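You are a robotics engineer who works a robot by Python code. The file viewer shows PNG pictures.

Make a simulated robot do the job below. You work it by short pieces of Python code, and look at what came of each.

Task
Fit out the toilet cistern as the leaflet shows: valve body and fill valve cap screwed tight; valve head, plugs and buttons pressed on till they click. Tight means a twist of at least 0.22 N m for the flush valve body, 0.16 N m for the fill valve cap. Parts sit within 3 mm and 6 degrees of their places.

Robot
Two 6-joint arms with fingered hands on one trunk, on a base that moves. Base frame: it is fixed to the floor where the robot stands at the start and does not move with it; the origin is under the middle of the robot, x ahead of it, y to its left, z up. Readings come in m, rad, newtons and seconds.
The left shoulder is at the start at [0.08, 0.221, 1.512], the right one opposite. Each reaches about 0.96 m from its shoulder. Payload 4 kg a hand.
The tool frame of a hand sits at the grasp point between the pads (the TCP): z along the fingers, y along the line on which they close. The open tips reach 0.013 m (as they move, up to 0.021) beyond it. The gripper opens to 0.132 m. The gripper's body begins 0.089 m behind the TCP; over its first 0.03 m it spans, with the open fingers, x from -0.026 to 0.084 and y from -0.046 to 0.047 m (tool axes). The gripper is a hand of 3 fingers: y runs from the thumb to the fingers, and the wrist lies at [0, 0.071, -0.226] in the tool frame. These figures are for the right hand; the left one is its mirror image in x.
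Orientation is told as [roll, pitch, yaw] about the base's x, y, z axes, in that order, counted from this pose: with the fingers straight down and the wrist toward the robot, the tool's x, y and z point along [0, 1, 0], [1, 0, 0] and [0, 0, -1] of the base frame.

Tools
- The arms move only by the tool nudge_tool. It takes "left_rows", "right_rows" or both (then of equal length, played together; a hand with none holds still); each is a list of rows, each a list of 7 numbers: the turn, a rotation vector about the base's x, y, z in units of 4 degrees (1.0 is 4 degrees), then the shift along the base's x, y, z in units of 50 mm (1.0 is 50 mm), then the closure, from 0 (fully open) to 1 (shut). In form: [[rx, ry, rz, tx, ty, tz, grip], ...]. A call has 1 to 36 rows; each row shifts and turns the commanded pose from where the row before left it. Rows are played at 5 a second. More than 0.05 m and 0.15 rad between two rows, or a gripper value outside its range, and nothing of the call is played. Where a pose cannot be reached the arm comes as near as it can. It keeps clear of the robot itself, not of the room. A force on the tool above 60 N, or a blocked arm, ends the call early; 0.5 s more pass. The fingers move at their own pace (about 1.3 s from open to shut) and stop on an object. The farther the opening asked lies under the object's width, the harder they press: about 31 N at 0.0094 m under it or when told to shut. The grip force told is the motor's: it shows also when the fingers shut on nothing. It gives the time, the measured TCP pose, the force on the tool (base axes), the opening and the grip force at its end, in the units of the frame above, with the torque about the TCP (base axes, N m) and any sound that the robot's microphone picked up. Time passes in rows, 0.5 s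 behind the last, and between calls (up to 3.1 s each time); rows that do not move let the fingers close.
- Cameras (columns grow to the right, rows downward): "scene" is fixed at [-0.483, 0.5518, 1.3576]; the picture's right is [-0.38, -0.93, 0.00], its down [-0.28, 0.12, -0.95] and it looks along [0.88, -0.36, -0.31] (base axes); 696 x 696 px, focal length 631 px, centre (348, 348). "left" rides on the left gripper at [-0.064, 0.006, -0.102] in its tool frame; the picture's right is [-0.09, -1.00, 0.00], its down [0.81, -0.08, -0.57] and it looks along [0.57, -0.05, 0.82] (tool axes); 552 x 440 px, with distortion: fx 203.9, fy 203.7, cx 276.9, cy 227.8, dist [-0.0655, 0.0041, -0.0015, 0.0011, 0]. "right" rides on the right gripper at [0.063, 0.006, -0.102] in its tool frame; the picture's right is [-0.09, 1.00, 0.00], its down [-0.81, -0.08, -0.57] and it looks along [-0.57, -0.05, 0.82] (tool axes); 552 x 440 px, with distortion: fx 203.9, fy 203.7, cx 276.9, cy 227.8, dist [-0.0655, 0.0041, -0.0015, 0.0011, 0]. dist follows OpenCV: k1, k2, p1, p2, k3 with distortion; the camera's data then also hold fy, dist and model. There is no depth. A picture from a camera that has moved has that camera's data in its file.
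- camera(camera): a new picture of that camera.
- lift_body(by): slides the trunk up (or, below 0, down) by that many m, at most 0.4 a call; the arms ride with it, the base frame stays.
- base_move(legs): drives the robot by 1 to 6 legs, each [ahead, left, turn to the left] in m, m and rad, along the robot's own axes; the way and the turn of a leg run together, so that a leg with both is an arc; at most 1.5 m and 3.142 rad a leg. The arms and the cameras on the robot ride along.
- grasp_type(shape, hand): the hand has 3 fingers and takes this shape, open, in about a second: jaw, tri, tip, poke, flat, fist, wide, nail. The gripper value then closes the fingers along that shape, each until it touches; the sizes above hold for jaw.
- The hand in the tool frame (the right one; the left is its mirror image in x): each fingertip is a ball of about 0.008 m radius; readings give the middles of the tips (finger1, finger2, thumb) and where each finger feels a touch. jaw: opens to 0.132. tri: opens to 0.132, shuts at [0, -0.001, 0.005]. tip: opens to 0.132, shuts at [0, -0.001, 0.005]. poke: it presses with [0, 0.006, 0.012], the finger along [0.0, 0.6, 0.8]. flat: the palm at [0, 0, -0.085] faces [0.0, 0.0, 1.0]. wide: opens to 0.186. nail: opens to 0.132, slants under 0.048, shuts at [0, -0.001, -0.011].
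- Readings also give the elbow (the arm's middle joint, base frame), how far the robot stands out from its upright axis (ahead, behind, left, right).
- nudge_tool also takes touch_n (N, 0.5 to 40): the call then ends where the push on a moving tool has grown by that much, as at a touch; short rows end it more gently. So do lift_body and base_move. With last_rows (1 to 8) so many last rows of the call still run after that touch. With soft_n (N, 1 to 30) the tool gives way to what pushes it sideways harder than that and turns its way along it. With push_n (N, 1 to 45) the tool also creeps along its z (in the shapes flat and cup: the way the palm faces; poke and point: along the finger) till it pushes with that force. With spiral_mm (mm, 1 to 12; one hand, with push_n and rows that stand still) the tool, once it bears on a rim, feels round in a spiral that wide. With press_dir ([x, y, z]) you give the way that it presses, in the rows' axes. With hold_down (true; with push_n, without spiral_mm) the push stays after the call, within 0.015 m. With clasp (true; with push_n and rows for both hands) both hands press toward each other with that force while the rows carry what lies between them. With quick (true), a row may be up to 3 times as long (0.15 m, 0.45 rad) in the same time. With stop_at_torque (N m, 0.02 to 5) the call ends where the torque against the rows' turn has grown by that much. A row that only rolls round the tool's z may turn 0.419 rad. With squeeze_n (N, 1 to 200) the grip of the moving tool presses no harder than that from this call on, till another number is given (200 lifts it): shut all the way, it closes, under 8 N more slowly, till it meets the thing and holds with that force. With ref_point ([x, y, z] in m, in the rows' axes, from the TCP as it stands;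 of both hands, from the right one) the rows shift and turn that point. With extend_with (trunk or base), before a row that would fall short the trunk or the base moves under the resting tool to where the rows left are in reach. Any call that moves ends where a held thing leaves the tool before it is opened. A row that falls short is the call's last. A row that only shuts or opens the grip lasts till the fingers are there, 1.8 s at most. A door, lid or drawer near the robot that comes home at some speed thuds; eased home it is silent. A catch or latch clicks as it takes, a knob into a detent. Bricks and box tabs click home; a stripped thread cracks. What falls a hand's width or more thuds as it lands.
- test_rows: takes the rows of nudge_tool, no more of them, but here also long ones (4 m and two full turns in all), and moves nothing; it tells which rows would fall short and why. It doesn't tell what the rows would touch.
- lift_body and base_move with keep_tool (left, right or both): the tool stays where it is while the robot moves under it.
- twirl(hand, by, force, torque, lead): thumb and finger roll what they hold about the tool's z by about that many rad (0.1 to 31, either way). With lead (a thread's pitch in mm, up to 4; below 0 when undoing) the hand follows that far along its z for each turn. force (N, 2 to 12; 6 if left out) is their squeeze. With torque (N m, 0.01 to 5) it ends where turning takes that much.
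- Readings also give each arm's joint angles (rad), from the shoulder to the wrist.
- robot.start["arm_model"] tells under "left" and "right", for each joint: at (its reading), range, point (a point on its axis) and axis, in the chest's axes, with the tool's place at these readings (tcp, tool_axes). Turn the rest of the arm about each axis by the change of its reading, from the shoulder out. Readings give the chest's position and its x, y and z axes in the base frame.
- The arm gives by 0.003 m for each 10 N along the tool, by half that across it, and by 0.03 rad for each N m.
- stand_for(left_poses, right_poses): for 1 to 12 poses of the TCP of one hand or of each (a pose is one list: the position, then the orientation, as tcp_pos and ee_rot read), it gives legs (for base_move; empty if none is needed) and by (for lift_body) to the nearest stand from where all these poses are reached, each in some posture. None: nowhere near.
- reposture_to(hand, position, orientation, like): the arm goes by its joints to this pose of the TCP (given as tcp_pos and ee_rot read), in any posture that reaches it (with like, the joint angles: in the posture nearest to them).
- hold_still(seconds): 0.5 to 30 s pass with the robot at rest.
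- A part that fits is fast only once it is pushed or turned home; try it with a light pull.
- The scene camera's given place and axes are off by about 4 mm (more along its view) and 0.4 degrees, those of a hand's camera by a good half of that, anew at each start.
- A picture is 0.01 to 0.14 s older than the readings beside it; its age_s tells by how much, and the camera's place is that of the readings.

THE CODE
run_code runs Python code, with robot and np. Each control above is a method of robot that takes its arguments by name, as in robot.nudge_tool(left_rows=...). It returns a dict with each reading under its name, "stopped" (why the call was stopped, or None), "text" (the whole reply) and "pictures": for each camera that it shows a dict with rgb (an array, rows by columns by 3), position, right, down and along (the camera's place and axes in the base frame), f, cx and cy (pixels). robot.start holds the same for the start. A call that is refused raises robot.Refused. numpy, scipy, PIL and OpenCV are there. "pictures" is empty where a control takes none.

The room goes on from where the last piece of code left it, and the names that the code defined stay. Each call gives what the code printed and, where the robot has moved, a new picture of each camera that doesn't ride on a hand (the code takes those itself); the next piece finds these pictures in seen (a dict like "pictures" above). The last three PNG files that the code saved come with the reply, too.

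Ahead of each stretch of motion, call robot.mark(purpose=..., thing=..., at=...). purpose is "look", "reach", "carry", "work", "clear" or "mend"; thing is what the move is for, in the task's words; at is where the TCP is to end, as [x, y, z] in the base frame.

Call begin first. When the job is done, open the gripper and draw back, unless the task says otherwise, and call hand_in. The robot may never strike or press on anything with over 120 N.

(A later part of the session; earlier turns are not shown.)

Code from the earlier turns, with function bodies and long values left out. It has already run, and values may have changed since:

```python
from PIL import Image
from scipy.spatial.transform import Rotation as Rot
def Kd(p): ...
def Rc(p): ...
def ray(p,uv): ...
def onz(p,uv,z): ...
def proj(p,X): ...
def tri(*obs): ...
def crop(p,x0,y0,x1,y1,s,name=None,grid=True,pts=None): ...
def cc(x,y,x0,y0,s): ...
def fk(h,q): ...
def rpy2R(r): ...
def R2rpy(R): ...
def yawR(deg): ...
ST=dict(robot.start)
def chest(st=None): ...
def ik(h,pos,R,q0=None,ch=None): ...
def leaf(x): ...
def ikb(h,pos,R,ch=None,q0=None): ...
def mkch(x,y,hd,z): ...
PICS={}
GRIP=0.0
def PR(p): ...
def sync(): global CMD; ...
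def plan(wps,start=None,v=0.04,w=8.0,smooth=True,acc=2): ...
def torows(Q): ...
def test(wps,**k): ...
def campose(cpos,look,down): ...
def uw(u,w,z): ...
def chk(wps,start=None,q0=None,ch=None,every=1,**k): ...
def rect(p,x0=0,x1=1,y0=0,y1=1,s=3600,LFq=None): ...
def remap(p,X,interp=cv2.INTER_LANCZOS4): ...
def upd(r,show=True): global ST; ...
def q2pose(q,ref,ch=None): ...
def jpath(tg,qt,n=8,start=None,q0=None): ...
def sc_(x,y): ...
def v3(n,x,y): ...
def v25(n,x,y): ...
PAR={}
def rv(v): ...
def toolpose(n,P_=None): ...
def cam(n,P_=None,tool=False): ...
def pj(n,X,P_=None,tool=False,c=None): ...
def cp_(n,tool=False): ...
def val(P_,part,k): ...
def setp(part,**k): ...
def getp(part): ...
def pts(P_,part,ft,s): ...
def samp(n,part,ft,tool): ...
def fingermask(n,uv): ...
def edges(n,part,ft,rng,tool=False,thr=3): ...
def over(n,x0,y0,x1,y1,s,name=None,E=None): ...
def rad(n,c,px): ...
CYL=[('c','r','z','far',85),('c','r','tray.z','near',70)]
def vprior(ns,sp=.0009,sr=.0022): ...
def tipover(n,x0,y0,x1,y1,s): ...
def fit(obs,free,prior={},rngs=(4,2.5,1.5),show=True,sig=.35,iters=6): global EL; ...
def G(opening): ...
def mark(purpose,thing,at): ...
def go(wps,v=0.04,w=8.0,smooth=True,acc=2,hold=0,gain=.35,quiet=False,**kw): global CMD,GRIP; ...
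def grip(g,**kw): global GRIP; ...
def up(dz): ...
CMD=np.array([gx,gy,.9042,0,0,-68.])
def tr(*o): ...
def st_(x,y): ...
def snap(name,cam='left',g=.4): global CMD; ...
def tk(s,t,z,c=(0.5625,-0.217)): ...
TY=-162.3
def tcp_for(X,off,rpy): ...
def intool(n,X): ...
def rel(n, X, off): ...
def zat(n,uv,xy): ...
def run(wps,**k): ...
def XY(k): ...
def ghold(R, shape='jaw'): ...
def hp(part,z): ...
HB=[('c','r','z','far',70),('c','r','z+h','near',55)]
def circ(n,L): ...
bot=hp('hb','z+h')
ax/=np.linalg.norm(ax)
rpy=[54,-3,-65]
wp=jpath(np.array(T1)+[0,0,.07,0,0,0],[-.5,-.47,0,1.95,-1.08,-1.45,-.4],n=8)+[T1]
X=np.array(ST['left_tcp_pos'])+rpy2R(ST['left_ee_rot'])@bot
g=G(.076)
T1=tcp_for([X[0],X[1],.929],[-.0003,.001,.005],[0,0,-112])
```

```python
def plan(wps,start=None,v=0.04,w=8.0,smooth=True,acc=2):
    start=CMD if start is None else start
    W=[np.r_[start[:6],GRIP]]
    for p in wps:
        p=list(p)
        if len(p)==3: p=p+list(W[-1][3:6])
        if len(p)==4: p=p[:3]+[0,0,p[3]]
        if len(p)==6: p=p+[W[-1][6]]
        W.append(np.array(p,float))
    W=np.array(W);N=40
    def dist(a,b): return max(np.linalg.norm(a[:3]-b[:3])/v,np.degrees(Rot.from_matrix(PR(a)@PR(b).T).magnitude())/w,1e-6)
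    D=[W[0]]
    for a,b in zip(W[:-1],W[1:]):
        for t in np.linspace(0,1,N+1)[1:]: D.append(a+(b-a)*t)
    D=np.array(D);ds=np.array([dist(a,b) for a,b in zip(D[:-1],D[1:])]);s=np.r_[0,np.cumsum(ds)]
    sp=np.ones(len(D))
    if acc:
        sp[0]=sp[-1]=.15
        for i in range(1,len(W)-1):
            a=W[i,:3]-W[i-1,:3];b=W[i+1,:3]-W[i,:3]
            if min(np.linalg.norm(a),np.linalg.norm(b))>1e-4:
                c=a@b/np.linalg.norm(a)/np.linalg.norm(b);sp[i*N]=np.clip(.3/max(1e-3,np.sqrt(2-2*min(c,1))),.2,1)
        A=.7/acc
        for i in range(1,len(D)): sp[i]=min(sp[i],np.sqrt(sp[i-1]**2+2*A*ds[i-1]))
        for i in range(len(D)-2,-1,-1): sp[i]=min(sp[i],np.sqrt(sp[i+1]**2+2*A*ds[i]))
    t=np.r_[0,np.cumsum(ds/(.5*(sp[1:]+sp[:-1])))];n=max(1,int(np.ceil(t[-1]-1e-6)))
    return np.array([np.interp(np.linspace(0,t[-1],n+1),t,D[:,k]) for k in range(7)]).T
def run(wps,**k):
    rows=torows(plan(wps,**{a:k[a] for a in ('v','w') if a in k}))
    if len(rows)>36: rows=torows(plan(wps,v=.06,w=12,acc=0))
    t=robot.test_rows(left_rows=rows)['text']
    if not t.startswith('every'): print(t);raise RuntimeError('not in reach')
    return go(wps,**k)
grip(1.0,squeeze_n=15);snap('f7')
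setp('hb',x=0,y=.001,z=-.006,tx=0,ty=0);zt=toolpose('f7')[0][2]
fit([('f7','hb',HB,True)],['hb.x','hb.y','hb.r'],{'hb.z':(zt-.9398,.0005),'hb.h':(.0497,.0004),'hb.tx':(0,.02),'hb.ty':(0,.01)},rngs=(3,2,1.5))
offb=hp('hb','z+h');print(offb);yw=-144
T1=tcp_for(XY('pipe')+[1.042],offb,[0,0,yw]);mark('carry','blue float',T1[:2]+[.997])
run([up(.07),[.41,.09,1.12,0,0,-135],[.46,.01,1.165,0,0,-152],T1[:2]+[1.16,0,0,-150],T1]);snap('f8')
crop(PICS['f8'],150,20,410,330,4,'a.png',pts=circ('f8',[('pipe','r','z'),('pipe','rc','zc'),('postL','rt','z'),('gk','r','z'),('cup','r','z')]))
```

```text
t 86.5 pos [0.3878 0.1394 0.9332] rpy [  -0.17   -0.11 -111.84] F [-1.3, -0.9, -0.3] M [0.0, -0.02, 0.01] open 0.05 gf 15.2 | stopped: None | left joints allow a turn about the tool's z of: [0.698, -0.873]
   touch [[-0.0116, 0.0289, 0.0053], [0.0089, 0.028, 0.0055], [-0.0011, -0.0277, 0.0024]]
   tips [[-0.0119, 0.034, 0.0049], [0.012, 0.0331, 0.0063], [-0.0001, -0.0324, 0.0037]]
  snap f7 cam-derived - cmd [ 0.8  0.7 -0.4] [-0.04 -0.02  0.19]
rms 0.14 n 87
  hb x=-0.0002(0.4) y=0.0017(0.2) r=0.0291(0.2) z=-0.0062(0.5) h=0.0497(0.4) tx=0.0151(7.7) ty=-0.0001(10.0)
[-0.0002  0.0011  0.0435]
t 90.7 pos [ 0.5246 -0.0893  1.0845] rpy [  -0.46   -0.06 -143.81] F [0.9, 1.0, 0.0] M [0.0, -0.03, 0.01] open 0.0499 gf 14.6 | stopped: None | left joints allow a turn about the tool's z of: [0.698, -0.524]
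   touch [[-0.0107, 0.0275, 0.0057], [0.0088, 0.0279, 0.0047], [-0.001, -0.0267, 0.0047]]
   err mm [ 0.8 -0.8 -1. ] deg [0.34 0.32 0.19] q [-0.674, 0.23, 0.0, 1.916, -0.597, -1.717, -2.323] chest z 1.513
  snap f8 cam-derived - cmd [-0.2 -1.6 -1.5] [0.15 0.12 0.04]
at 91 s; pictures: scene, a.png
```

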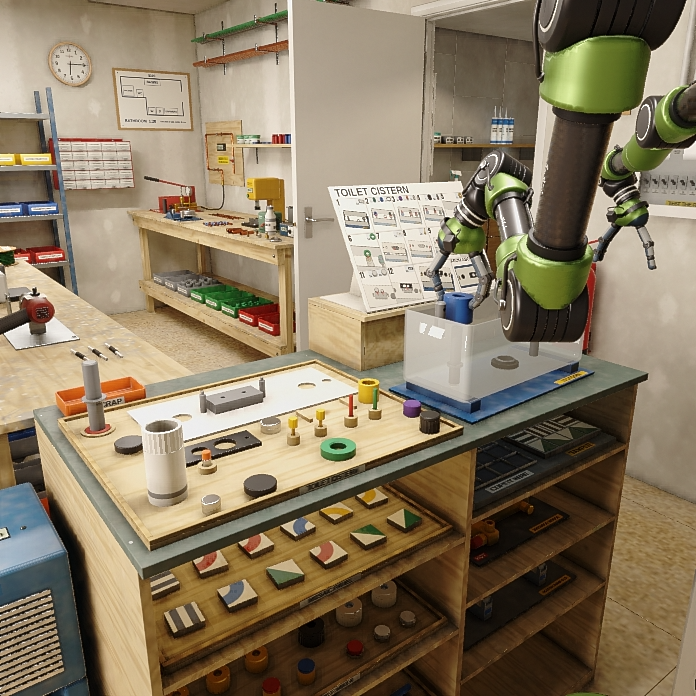

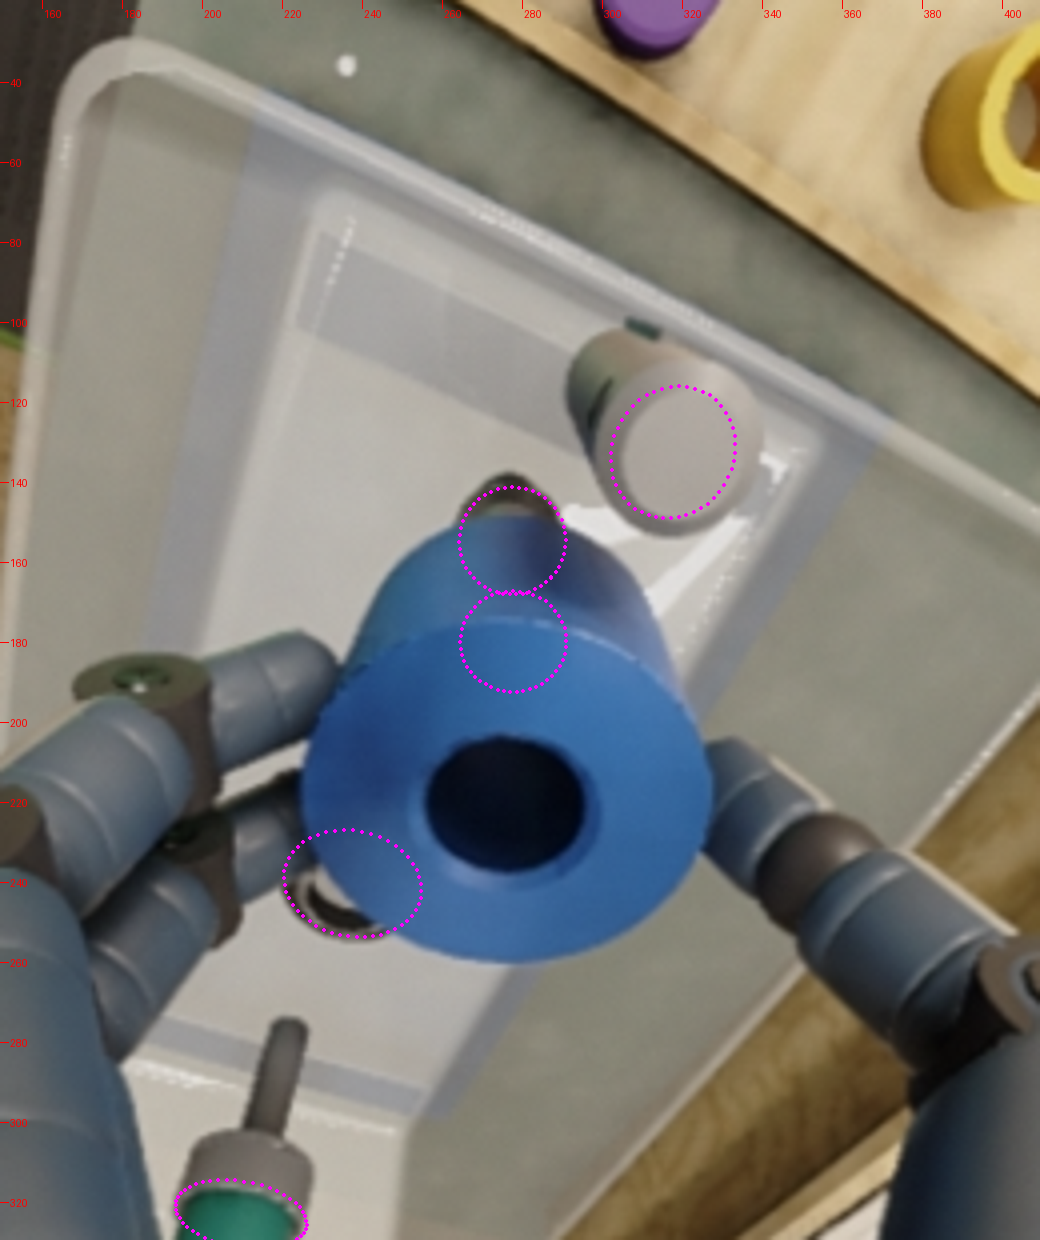

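```python
fit([('f8','hb',HB,True)],['hb.x','hb.y'],{'hb.tx':(0,.02),'hb.ty':(0,.01)},rngs=(2,1.5));offb=hp('hb','z+h')
fit([('f8','postL',[('c','r',1.081,'all'),('c','rt','z','all')]),('f8','cup',[('l','r','z','z0'),('l','rs',.92,.97)]),('f8','pipe',[('c','r','tank.z','near',50)]),('f8','yellow',[('c','r','tray.z','near',70)])],['postL.rt'],vprior(['f8'],.0008,.0015),rngs=(3,2,1.5))
print(offb,intool('f8',XY('pipe')+[1.028]))
xy=rel('f8',XY('pipe'),offb);print(xy,CMD)
go([xy+[CMD[2]-.008],xy+[.990]],v=.005,acc=0,touch_n=3);snap('f9')
crop(PICS['f9'],160,90,400,290,5,'a.png')
```

```text
rms 0.23 n 87
  hb x=-0.0001(0.2) y=0.0016(0.2) tx=0.0144(7.5) ty=0.0029(6.2)
rms 0.38 n 185
  postL rt=0.0071(0.1)
  v.f8 0=-0.0005(0.1) 1=-0.0006(0.1) 2=-0.0016(0.4) 3=0.0014(1.0) 4=-0.0029(1.2) 5=0.0036(0.7)
[-0.      0.0011  0.0435] [-0.0008 -0.0001  0.0549]
[np.float64(0.5242564803650526), np.float64(-0.08771600137449152)] [   0.5238   -0.0891    1.0849    0.        0.     -144.    ]
t 92.2 pos [ 0.5255 -0.0875  1.0679] rpy [  -0.46   -0.17 -143.93] F [-2.3, -2.1, -0.6] M [-0.02, 0.07, 0.0] open 0.0499 gf 15.3 | stopped: stopped in row 5 (left hand): the force on the tool changed by as much as was asked; the commanded pose now lies on the row's line, as far along as the tool got | left joints allow a turn about the tool's z of: [0.698, -0.524] stopped in row 5 (left hand): the force on the tool changed by as much as was asked; the commanded pose now lies on the row's line, as far along as the tool got
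   touch [[-0.0115, 0.0279, 0.0051], [0.0093, 0.0278, 0.0054], [-0.0005, -0.0267, 0.0037]]
  snap f9 cam-derived - cmd [ 0.7 -1.   0.1] [0.23 0.36 0.08]
at 92 s; pictures: scene, a.png
```

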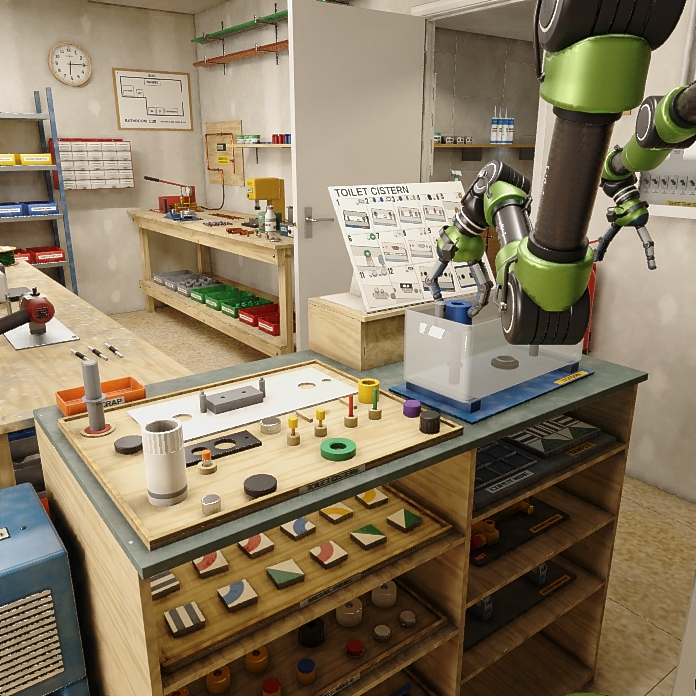

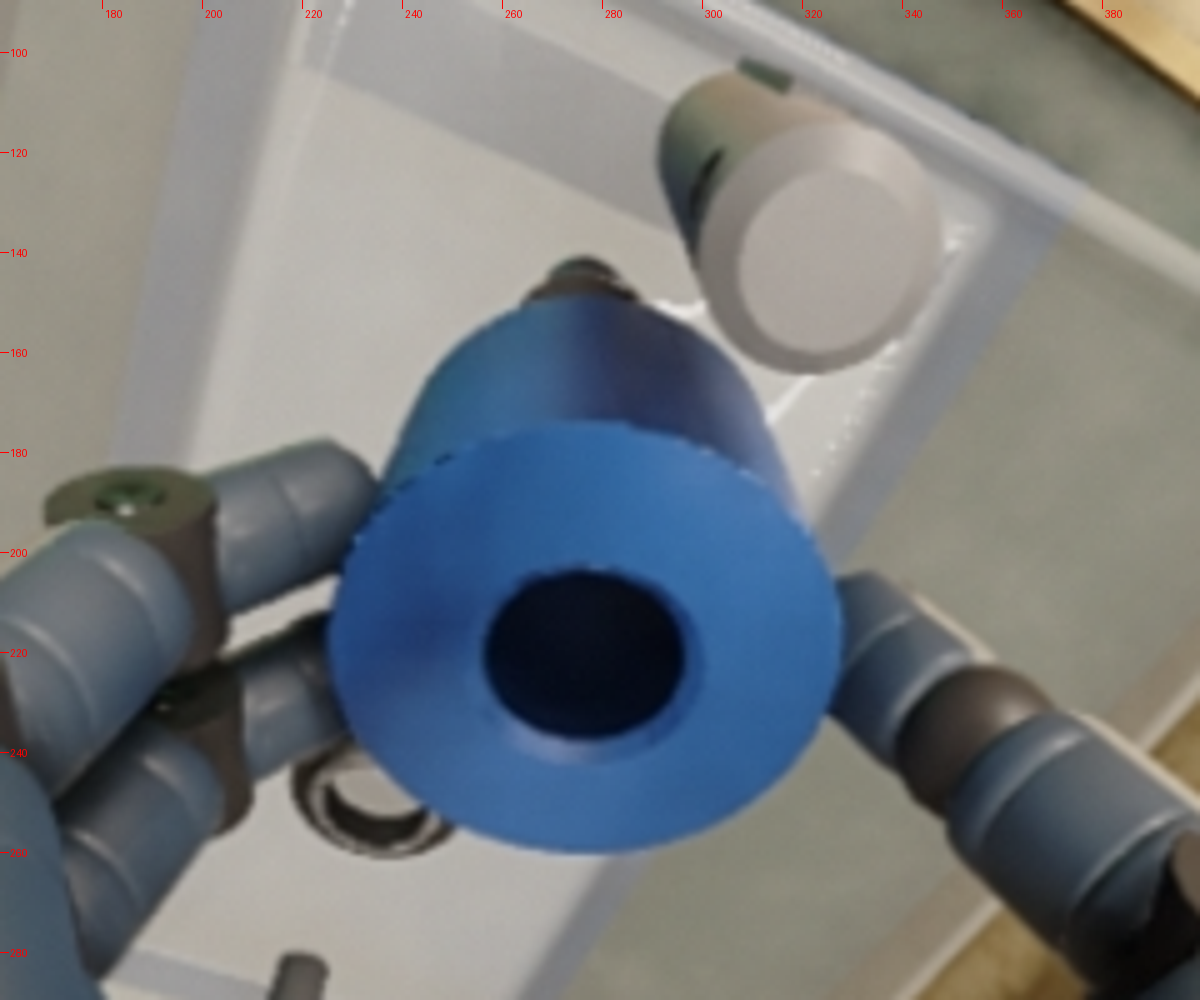

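```python
xy=[CMD[0]-.0012,CMD[1]-.001]
go([xy+[CMD[2]-.003],xy+[.990]],v=.005,acc=0,touch_n=5);snap('f10')
crop(PICS['f10'],140,90,440,330,4,'a.png')
```

```text
t 96.2 pos [ 0.5231 -0.0885  0.9981] rpy [  -0.46   -0.17 -143.81] F [-0.3, -1.5, 1.2] M [0.0, 0.02, -0.01] open 0.0499 gf 15.2 | stopped: stopped in row 16 (left hand): the force on the tool changed by as much as was asked; the commanded pose now lies on the row's line, as far along as the tool got | left joints allow a turn about the tool's z of: [0.698, -0.873] stopped in row 16 (left hand): the force on the tool changed by as much as was asked; the commanded pose now lies on the row's line, as far along as the tool got
   touch [[-0.0109, 0.0283, 0.0043], [0.0083, 0.0269, 0.0061], [-0.0007, -0.0273, 0.0044]]
  snap f10 cam-derived - cmd [-0.3  0.5 -0.4] [0.18 0.31 0.17]
at 96 s; pictures: scene, a.png
```

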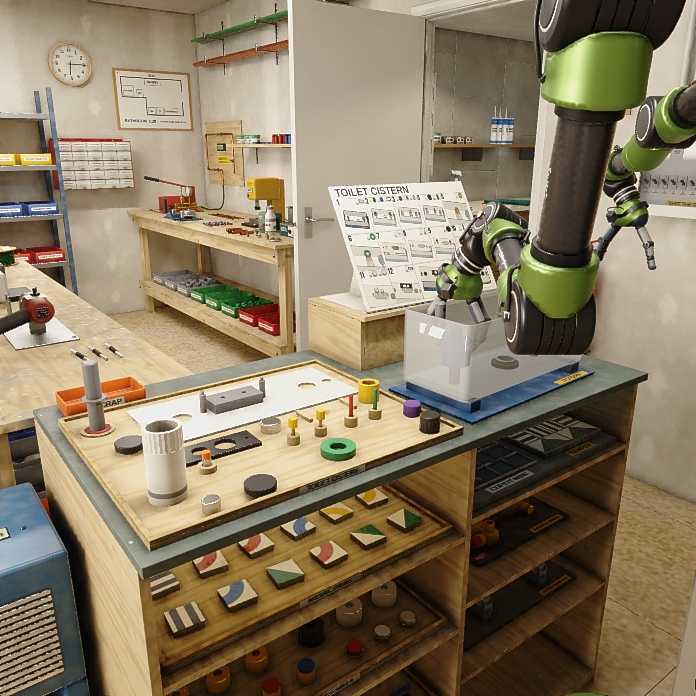

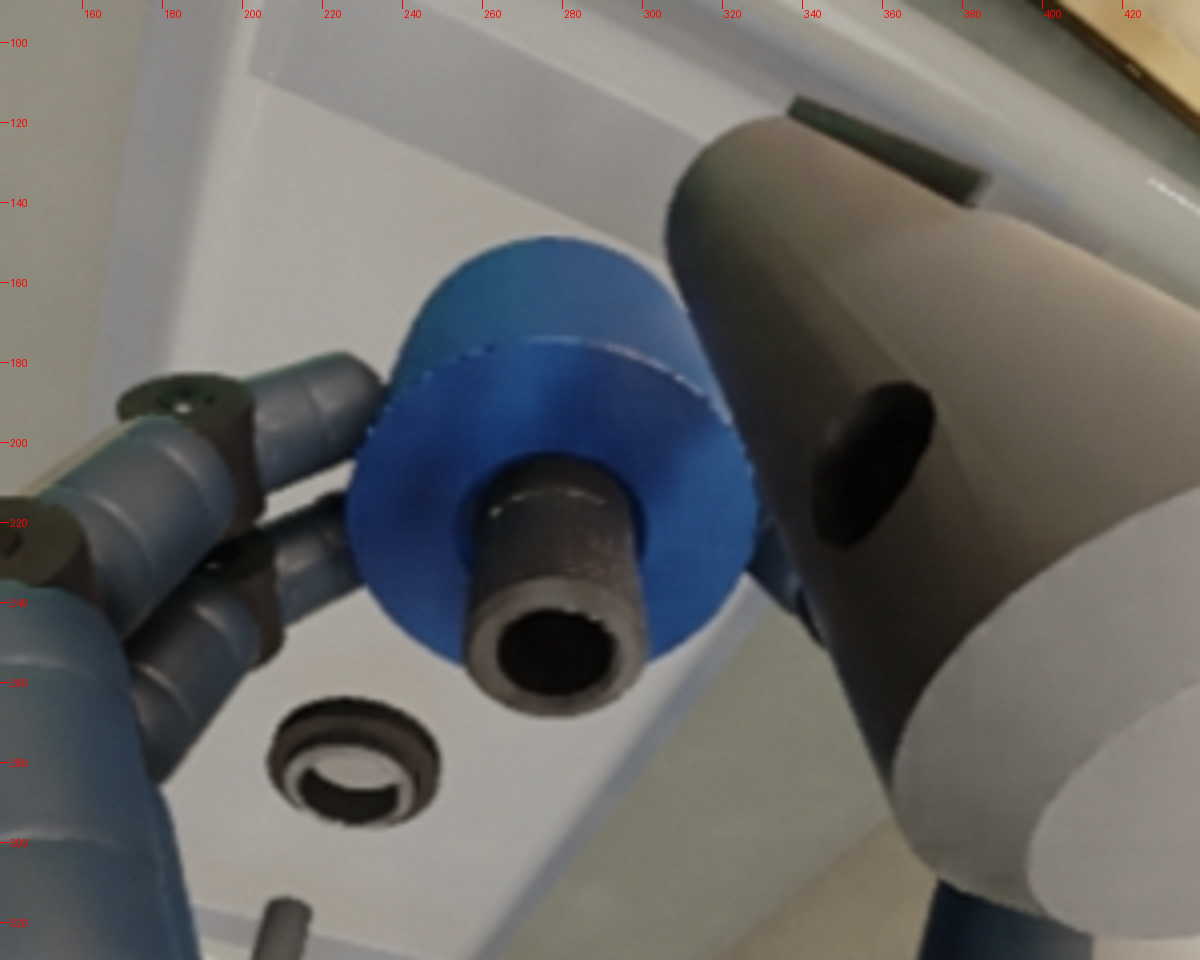

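```python
mark('clear','blue float',[CMD[0],CMD[1],1.12])
go([up(.0005)+list(CMD[3:])+[G(.068)]],hold=2)
go([up(.075)],v=.03);snap('f11')
setp('teal',ri=.018,zf=.92)
im=Image.new('RGB',(1600,1100))
im.paste(crop(PICS['g0'],300,115,370,185,11,pts=np.vstack([pj('g0',pts(PAR,'teal',('c',.018,z),np.linspace(0,6.28,50))) for z in (.948,.92,.894)])),(0,0))
im.paste(crop(PICS['f11'],190,100,370,330,4.5),(790,0));im.save('a.png')
```

```text
t 97.7 pos [ 0.5228 -0.0884  0.9981] rpy [  -0.46   -0.06 -143.81] F [0.3, -0.4, 0.1] M [0.02, -0.03, 0.02] open 0.0678 gf 0.1 | stopped: None | left joints allow a turn about the tool's z of: [0.698, -0.873]
   err mm [-0.1  0.1 -0.4] deg [0.34 0.32 0.19] q [-0.674, 0.15, 0.0, 1.758, -0.592, -1.518, -2.189] chest z 1.513
t 99.2 pos [ 0.5243 -0.089   1.0733] rpy [  -0.46   -0.06 -143.81] F [0.4, -0.4, 0.2] M [0.03, -0.03, 0.03] open 0.0678 gf 0.1 | stopped: None | left joints allow a turn about the tool's z of: [0.698, -0.524]
   err mm [ 1.4 -0.5 -0.2] deg [0.34 0.32 0.19] q [-0.674, 0.213, 0.0, 1.904, -0.595, -1.693, -2.306] chest z 1.513
  snap f11 cam-derived - cmd [-1.4 -0.5 -0.9] [0.15 0.2  0.08]
at 99 s; pictures: scene, a.png
```

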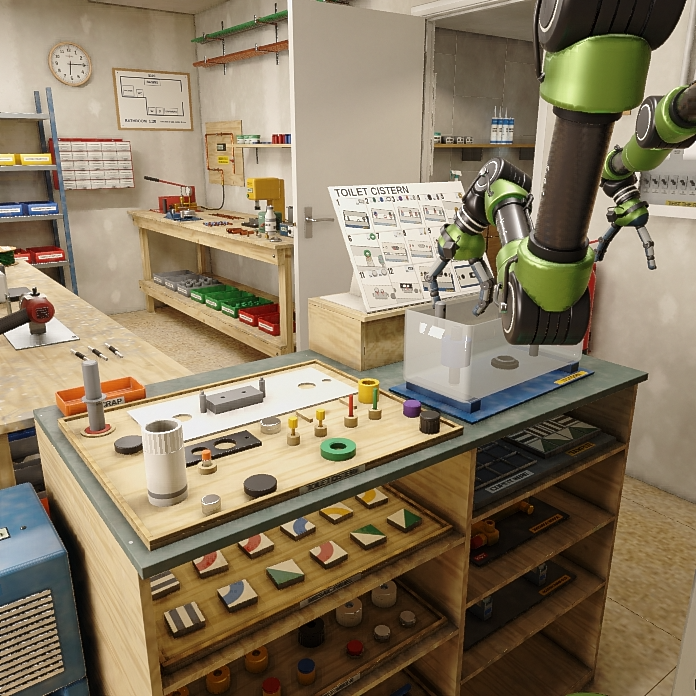

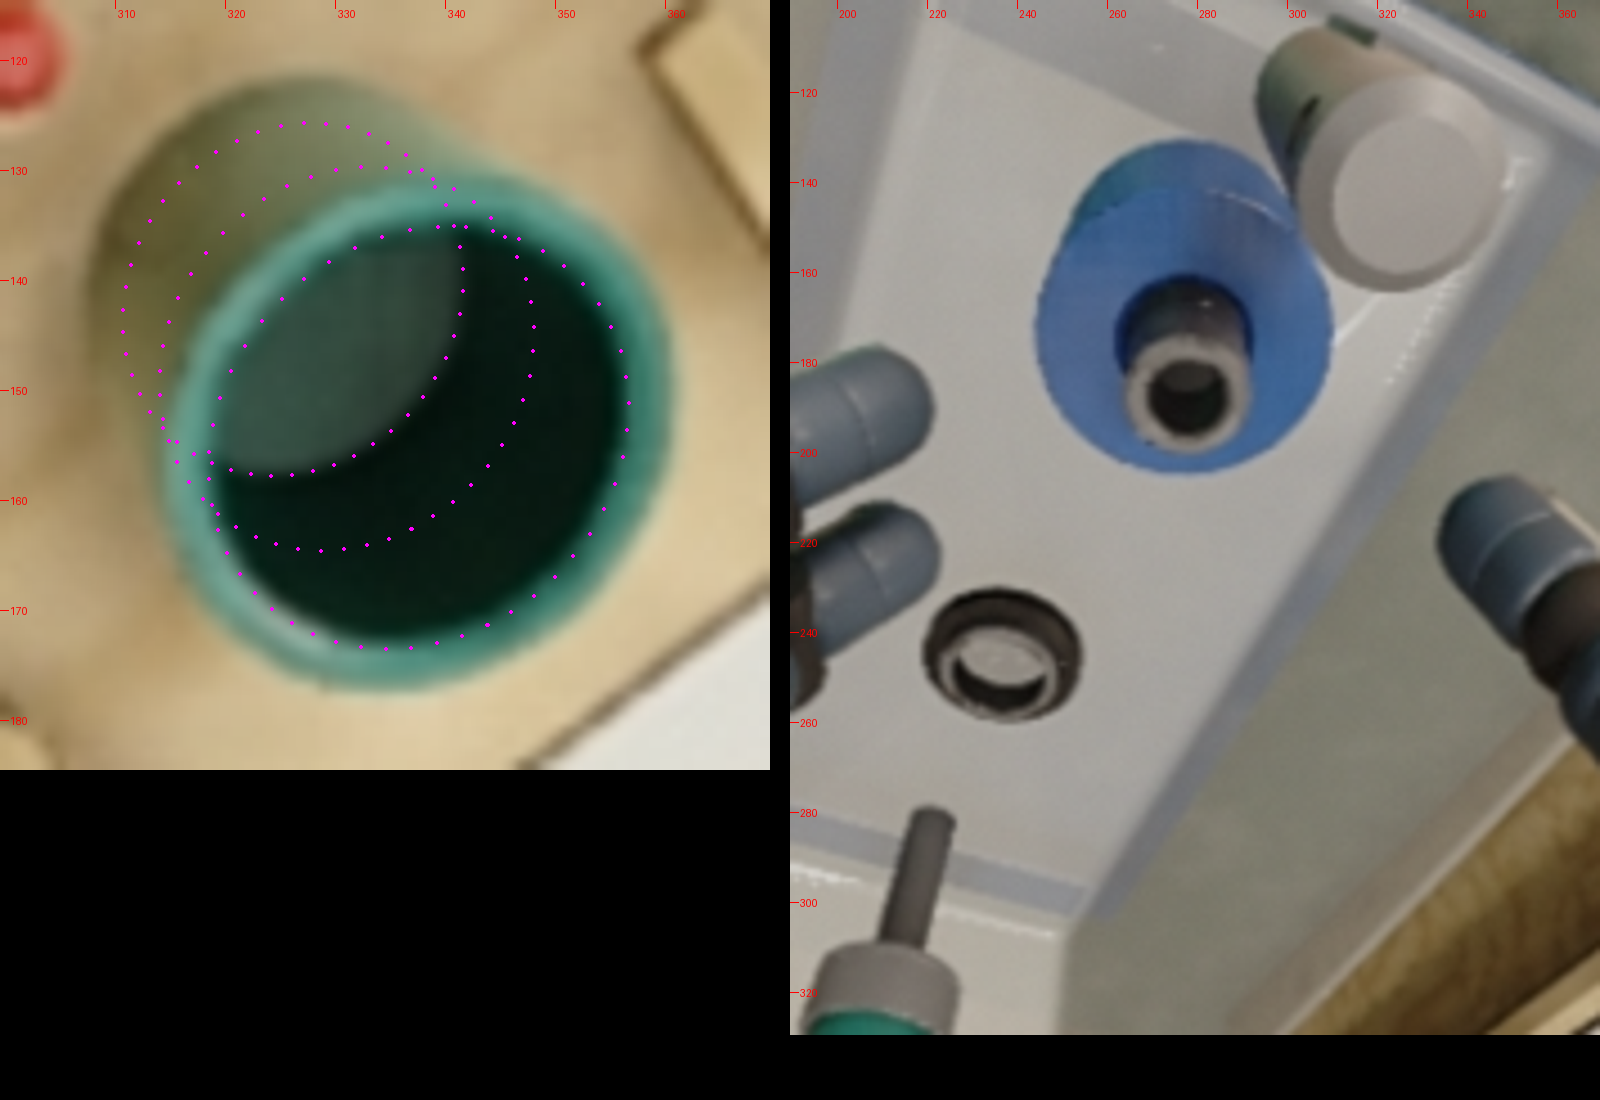

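```python
yw=-155;T1=tcp_for(XY('purple')+[.9068],[0,.0015,.005],[0,0,yw]);g=G(.046)
mark('reach','purple tablet',T1)
run([up(.05)+[0,0,-147,G(.06)],[.475,.035,1.125,0,0,-153,g],T1[:2]+[1.05,0,0,yw,g],T1[:2]+[.935,0,0,yw,g]]);snap('p0')
fit([('p0','purple',CYL)],['purple.x','purple.y'],{},rngs=(4,2,1.5));print(intool('p0',XY('purple')+[.912]))
over('p0',140,100,420,300,5,'a.png')
```

```text
t 102.8 pos [0.4655 0.0348 0.9358] rpy [  -0.34   -0.11 -154.99] F [0.1, -0.1, -0.4] M [0.0, 0.04, 0.0] open 0.0478 gf 0.1 | stopped: None | left joints allow a turn about the tool's z of: [0.349, -1.396]
   err mm [ 1.4 -0.9  0.8] deg [0.26 0.25 0.01] q [-0.374, -0.133, 0.0, 1.888, -0.377, -1.164, -2.55] chest z 1.5127
  snap p0 cam-derived - cmd [ 1.6 -0.1  1.2] [ 0.3   0.14 -0.02]
rms 0.26 n 55
  purple x=0.4629(0.1) y=0.0366(0.1)
[-0.0016  0.0015  0.0237]
at 103 s; pictures: scene, a.png
```

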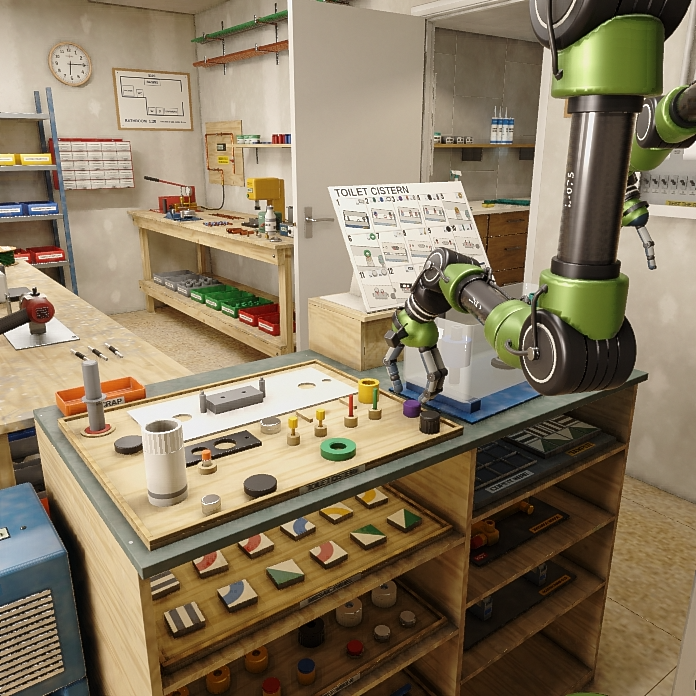

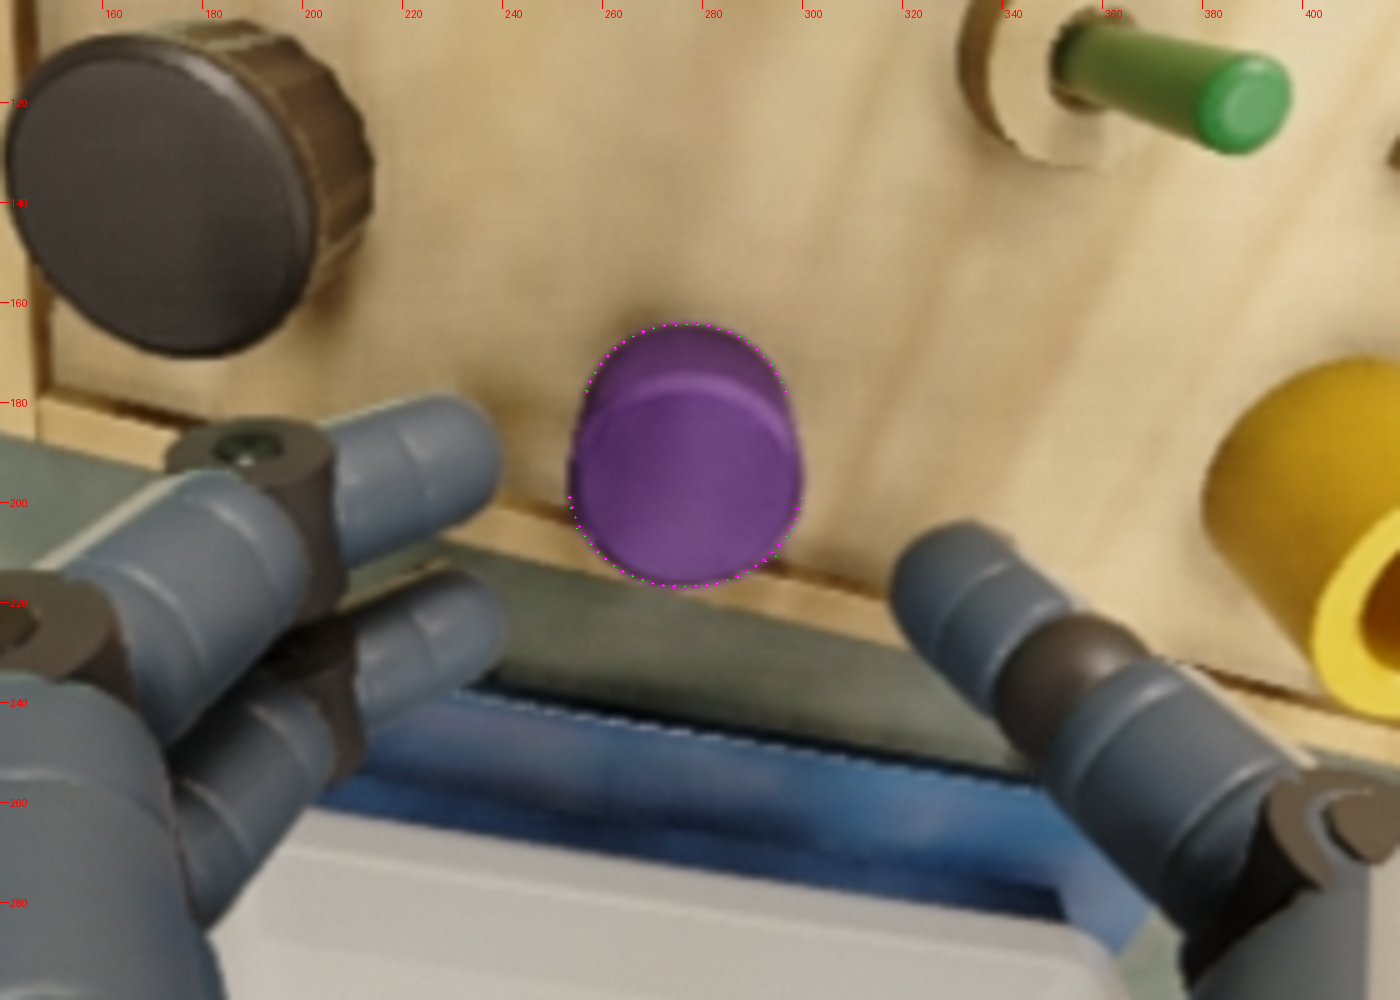

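```python
xy=rel('p0',XY('purple'),[0,.0015,.02])
go([xy+[CMD[2]-.008],xy+[.911]],v=.015)
grip(1.0,squeeze_n=8);snap('p1');zt=toolpose('p1')[0][2]
setp('hp',x=0,y=.0015,z=zt-.9105,h=.0195,r=.016,tx=0,ty=0,zp=.005)
HP=[('c','r','z','far',60),('c','r','z+h','near',50)]
fit([('p1','hp',HP,True)],['hp.x','hp.y','hp.r'],{'hp.z':(zt-.9105,.0005),'hp.h':(.0195,.0007),'hp.tx':(0,.02),'hp.ty':(0,.01)},rngs=(3,2,1.5))
offp=hp('hp','z+h');print(offp)
T1=tcp_for(XY('cup')+[1.052+.02],offp,[0,0,TY]);mark('carry','purple tablet',T1[:2]+[1.065])
run([up(.20),[.48,.0,1.14,0,0,-158],[.53,-.12,1.14,0,0,TY],T1[:2]+[1.125,0,0,TY],T1]);snap('p2')
setp('bk',x=.6043,y=-.3454,z=1.052,r=.022,ri=.0175)
crop(PICS['p2'],190,110,370,280,7,'a.png',pts=circ('p2',[('bk','r','z'),('bk','ri','z'),('cup','r','z')]))
```

```text
t 104.1 pos [0.4638 0.037  0.9114] rpy [  -0.34    0.   -155.04] F [-0.1, 0.4, -0.1] M [0.0, -0.01, -0.01] open 0.0478 gf 0.2 | stopped: None | left joints allow a turn about the tool's z of: [0.349, -1.571]
   err mm [-0.2 -0.1  0.4] deg [ 0.31  0.15 -0.04] q [-0.368, -0.14, 0.0, 1.824, -0.386, -1.093, -2.527] chest z 1.5127
t 105.8 pos [0.4641 0.0369 0.9114] rpy [  -0.34    0.   -155.04] F [-0.6, -0.2, 0.3] M [0.05, -0.02, 0.02] open 0.0268 gf 6.1 | stopped: None | left joints allow a turn about the tool's z of: [0.349, -1.571]
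   touch [[-0.0075, 0.0165, 0.0049], [0.0082, 0.0162, 0.0053], [0.0002, -0.0133, 0.0039]]
   tips [[-0.0122, 0.0217, 0.0055], [0.0113, 0.0231, 0.0043], [0.0, -0.02, 0.0039]]
  snap p1 cam-derived - cmd [-0.7 -0.1  0.3] [ 0.35  0.18 -0.01]
rms 0.36 n 42
  hp x=0.0012(0.4) y=0.0022(0.3) r=0.0163(0.2) z=0.0007(0.5) h=0.0195(0.7) tx=-0.0061(19.4) ty=0.0002(10.0)
[0.0012 0.0023 0.0202]
t 110.9 pos [ 0.6078 -0.342   1.0914] rpy [   0.     -0.4  -161.98] F [0.1, -0.6, -0.2] M [0.03, 0.0, -0.01] open 0.0265 gf 8.0 | stopped: None | left joints allow a turn about the tool's z of: [0.698, -1.047]
   touch [[-0.006, 0.0159, 0.0046], [0.0085, 0.0171, 0.0051], [0.0006, -0.0139, 0.0039]]
   err mm [ 1.6  1.5 -0.8] deg [-0.12  0.38  0.32] q [-0.976, 0.731, 0.0, 1.127, -0.581, -1.47, -2.173] chest z 1.5121
  snap p2 cam-derived - cmd [-0.1  0.1 -1. ] [0.07 0.43 0.18]
at 111 s; pictures: scene, a.png
```

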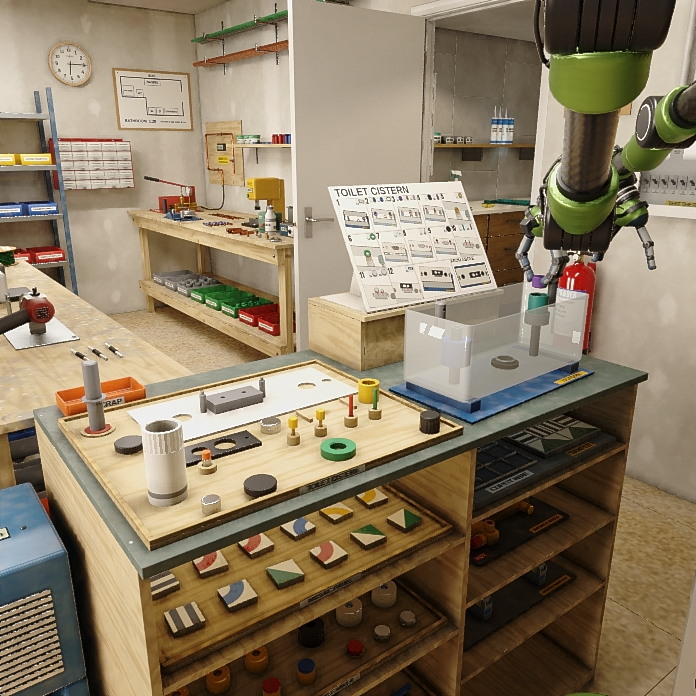

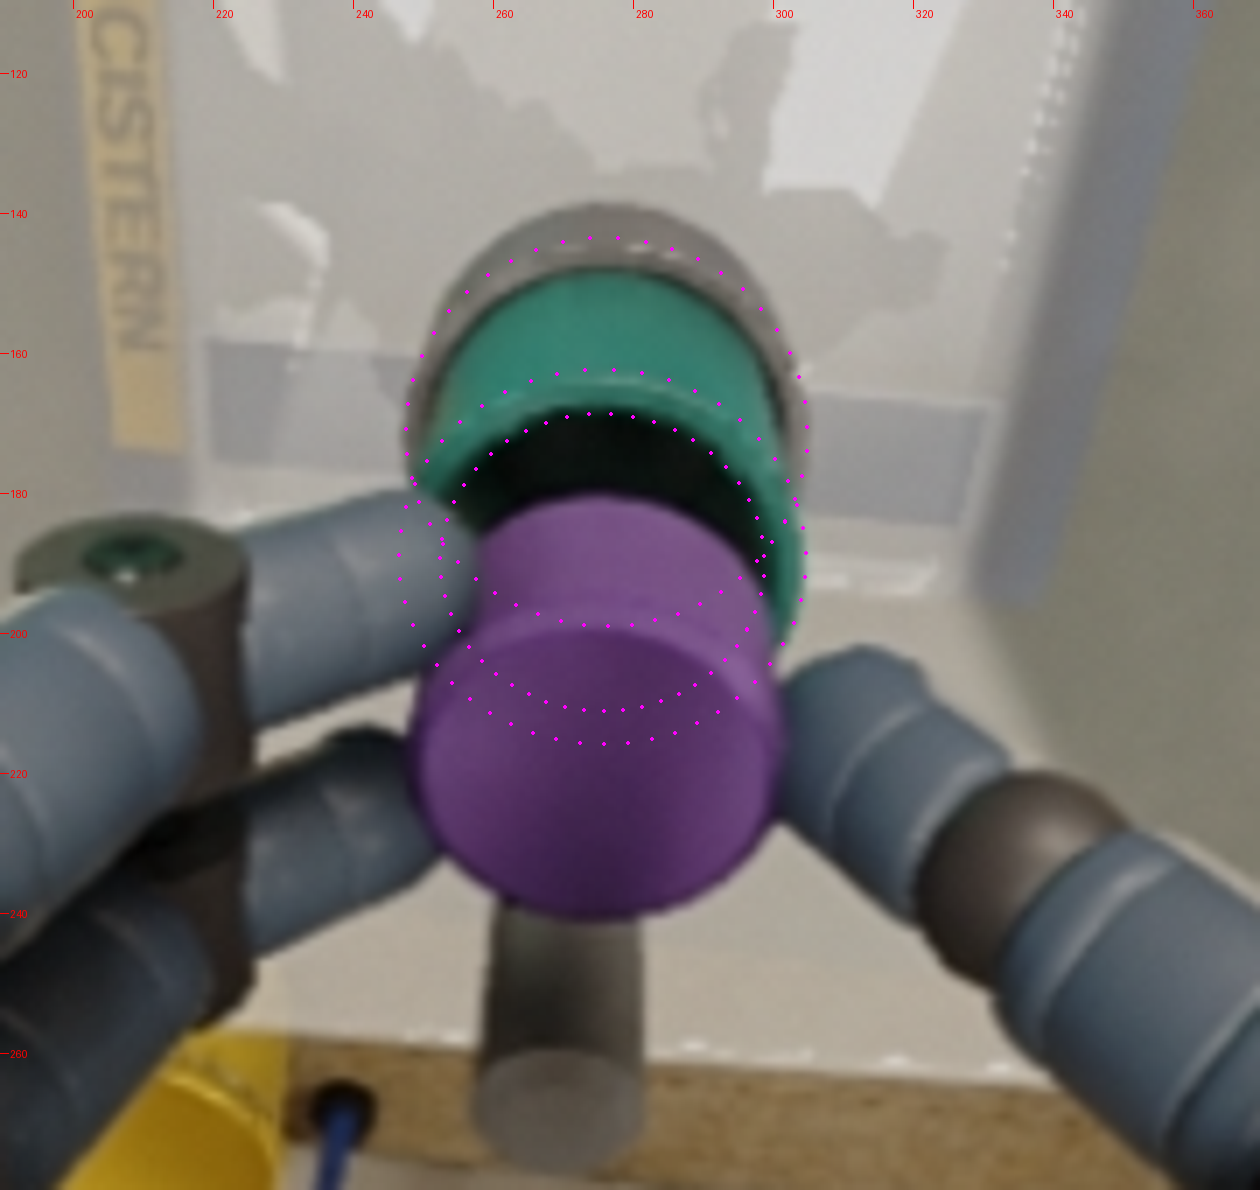

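```python
fit([('p2','hp',HP,True)],['hp.x','hp.y','hp.r'],{'hp.z':(zt-.9105,.0005),'hp.h':(.0195,.0007),'hp.tx':(0,.02),'hp.ty':(0,.01)},rngs=(3,2,1.5));offp=hp('hp','z+h')
fit([('p2','bk',[('c','ri','z','near',70),('c','r',1.014,'near',60)])],['bk.x','bk.y','bk.ri'],{},rngs=(2,1.5))
print(offp,intool('p2',XY('bk')+[1.052]))
xy=rel('p2',XY('bk'),offp)
go([xy+[CMD[2]-.012],xy+[1.060]],v=.005,acc=0,touch_n=2.5);snap('p3')
crop(PICS['p3'],190,120,370,280,6,'a.png')
```

```text
rms 0.2 n 43
  hp x=0.0018(0.4) y=0.0022(0.2) r=0.0168(0.2) z=0.0007(0.5) h=0.0196(0.7) tx=0.0038(19.4) ty=0.0006(10.0)
rms 0.49 n 50
  bk x=0.6036(0.2) y=-0.3441(0.2) ri=0.0170(0.2)
[0.0018 0.0021 0.0202] [-0.0001  0.0023  0.0396]
t 112.9 pos [ 0.6061 -0.3418  1.0689] rpy [   0.     -0.46 -161.98] F [-0.4, -0.8, 0.4] M [-0.03, 0.03, -0.03] open 0.0272 gf 7.9 | stopped: stopped in row 7 (left hand): the force on the tool changed by as much as was asked; the commanded pose now lies on the row's line, as far along as the tool got | left joints allow a turn about the tool's z of: [0.698, -0.873] stopped in row 7 (left hand): the force on the tool changed by as much as was asked; the commanded pose now lies on the row's line, as far along as the tool got
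   touch [[-0.0065, 0.0153, 0.0041], [0.01, 0.017, 0.0059], [-0.0006, -0.014, 0.0039]]
  snap p3 cam-derived - cmd [ 0.4  0.  -1.5] [0.01 0.45 0.11]
at 113 s; pictures: scene, a.png
```

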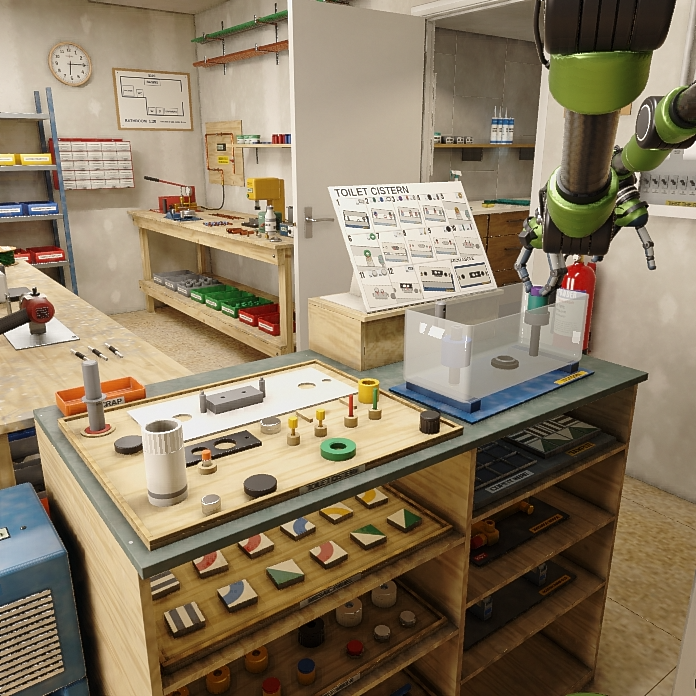

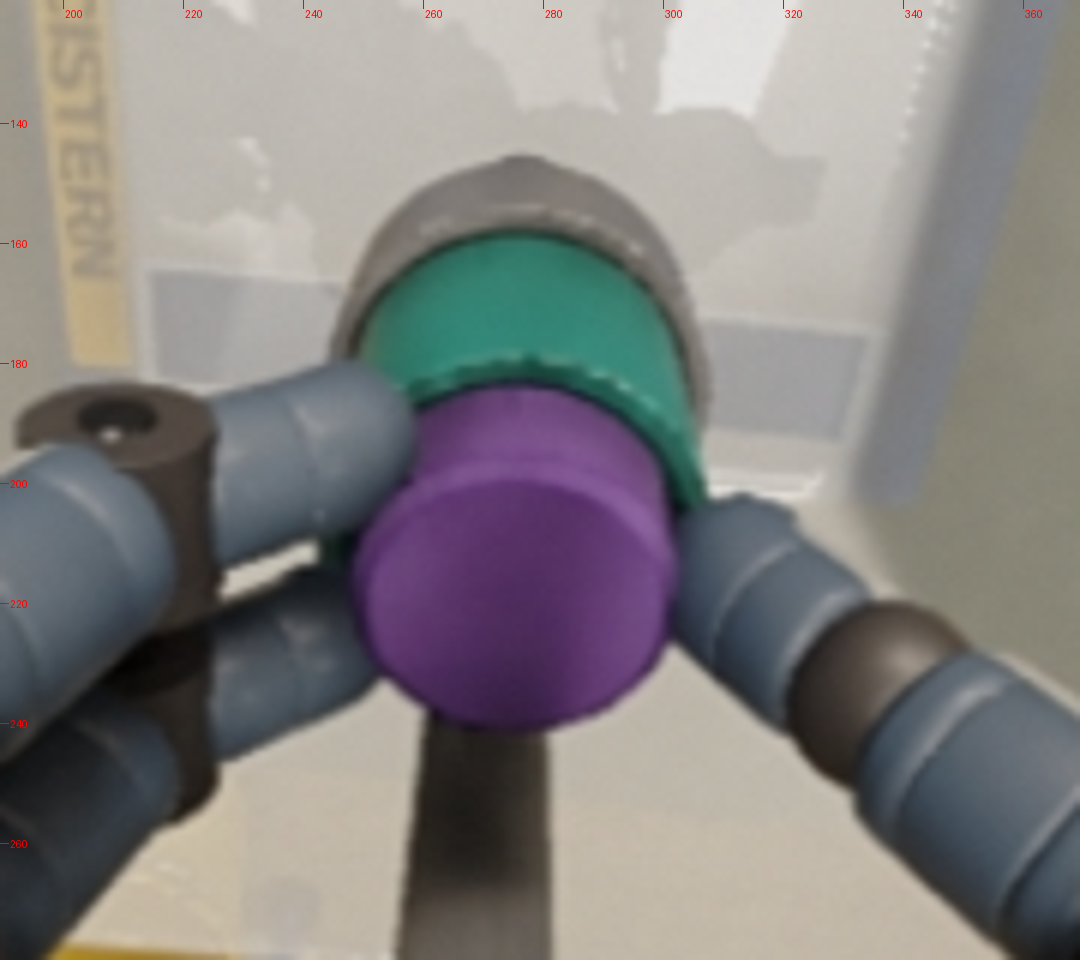

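```python
go([[CMD[0]-.0002,CMD[1]-.0006,CMD[2]-.006]],v=.002,acc=0,touch_n=3)
mark('clear','purple tablet',up(.05))
go([up(.0005)+list(CMD[3:])+[G(.044)]],hold=3);snap('p4')
crop(PICS['p4'],190,120,370,280,6,'a.png')
```

```text
t 114.1 pos [ 0.606  -0.3431  1.0686] rpy [   0.     -0.4  -161.98] F [-1.3, 0.7, 2.2] M [-0.01, 0.05, -0.02] open 0.0272 gf 8.1 | stopped: stopped in row 3 (left hand): the force on the tool changed by as much as was asked; the commanded pose now lies on the row's line, as far along as the tool got | left joints allow a turn about the tool's z of: [0.698, -0.873] stopped in row 3 (left hand): the force on the tool changed by as much as was asked; the commanded pose now lies on the row's line, as far along as the tool got
   touch [[-0.0076, 0.0169, 0.0051], [0.0093, 0.0173, 0.0068], [-0.0005, -0.0142, 0.0044]]
t 115.9 pos [ 0.6059 -0.3416  1.0674] rpy [  -0.06   -0.29 -162.15] F [-0.6, -1.1, 0.9] M [-0.03, 0.02, -0.02] open 0.0447 gf 0.1 | stopped: None | left joints allow a turn about the tool's z of: [0.698, -0.873]
   err mm [ 0.5  0.2 -1.4] deg [-0.03  0.29  0.15] q [-0.976, 0.714, 0.0, 1.089, -0.586, -1.422, -2.143] chest z 1.5121
  snap p4 cam-derived - cmd [-0.2  0.8 -1.4] [0.02 0.48 0.17]
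at 116 s; pictures: scene, a.png
```

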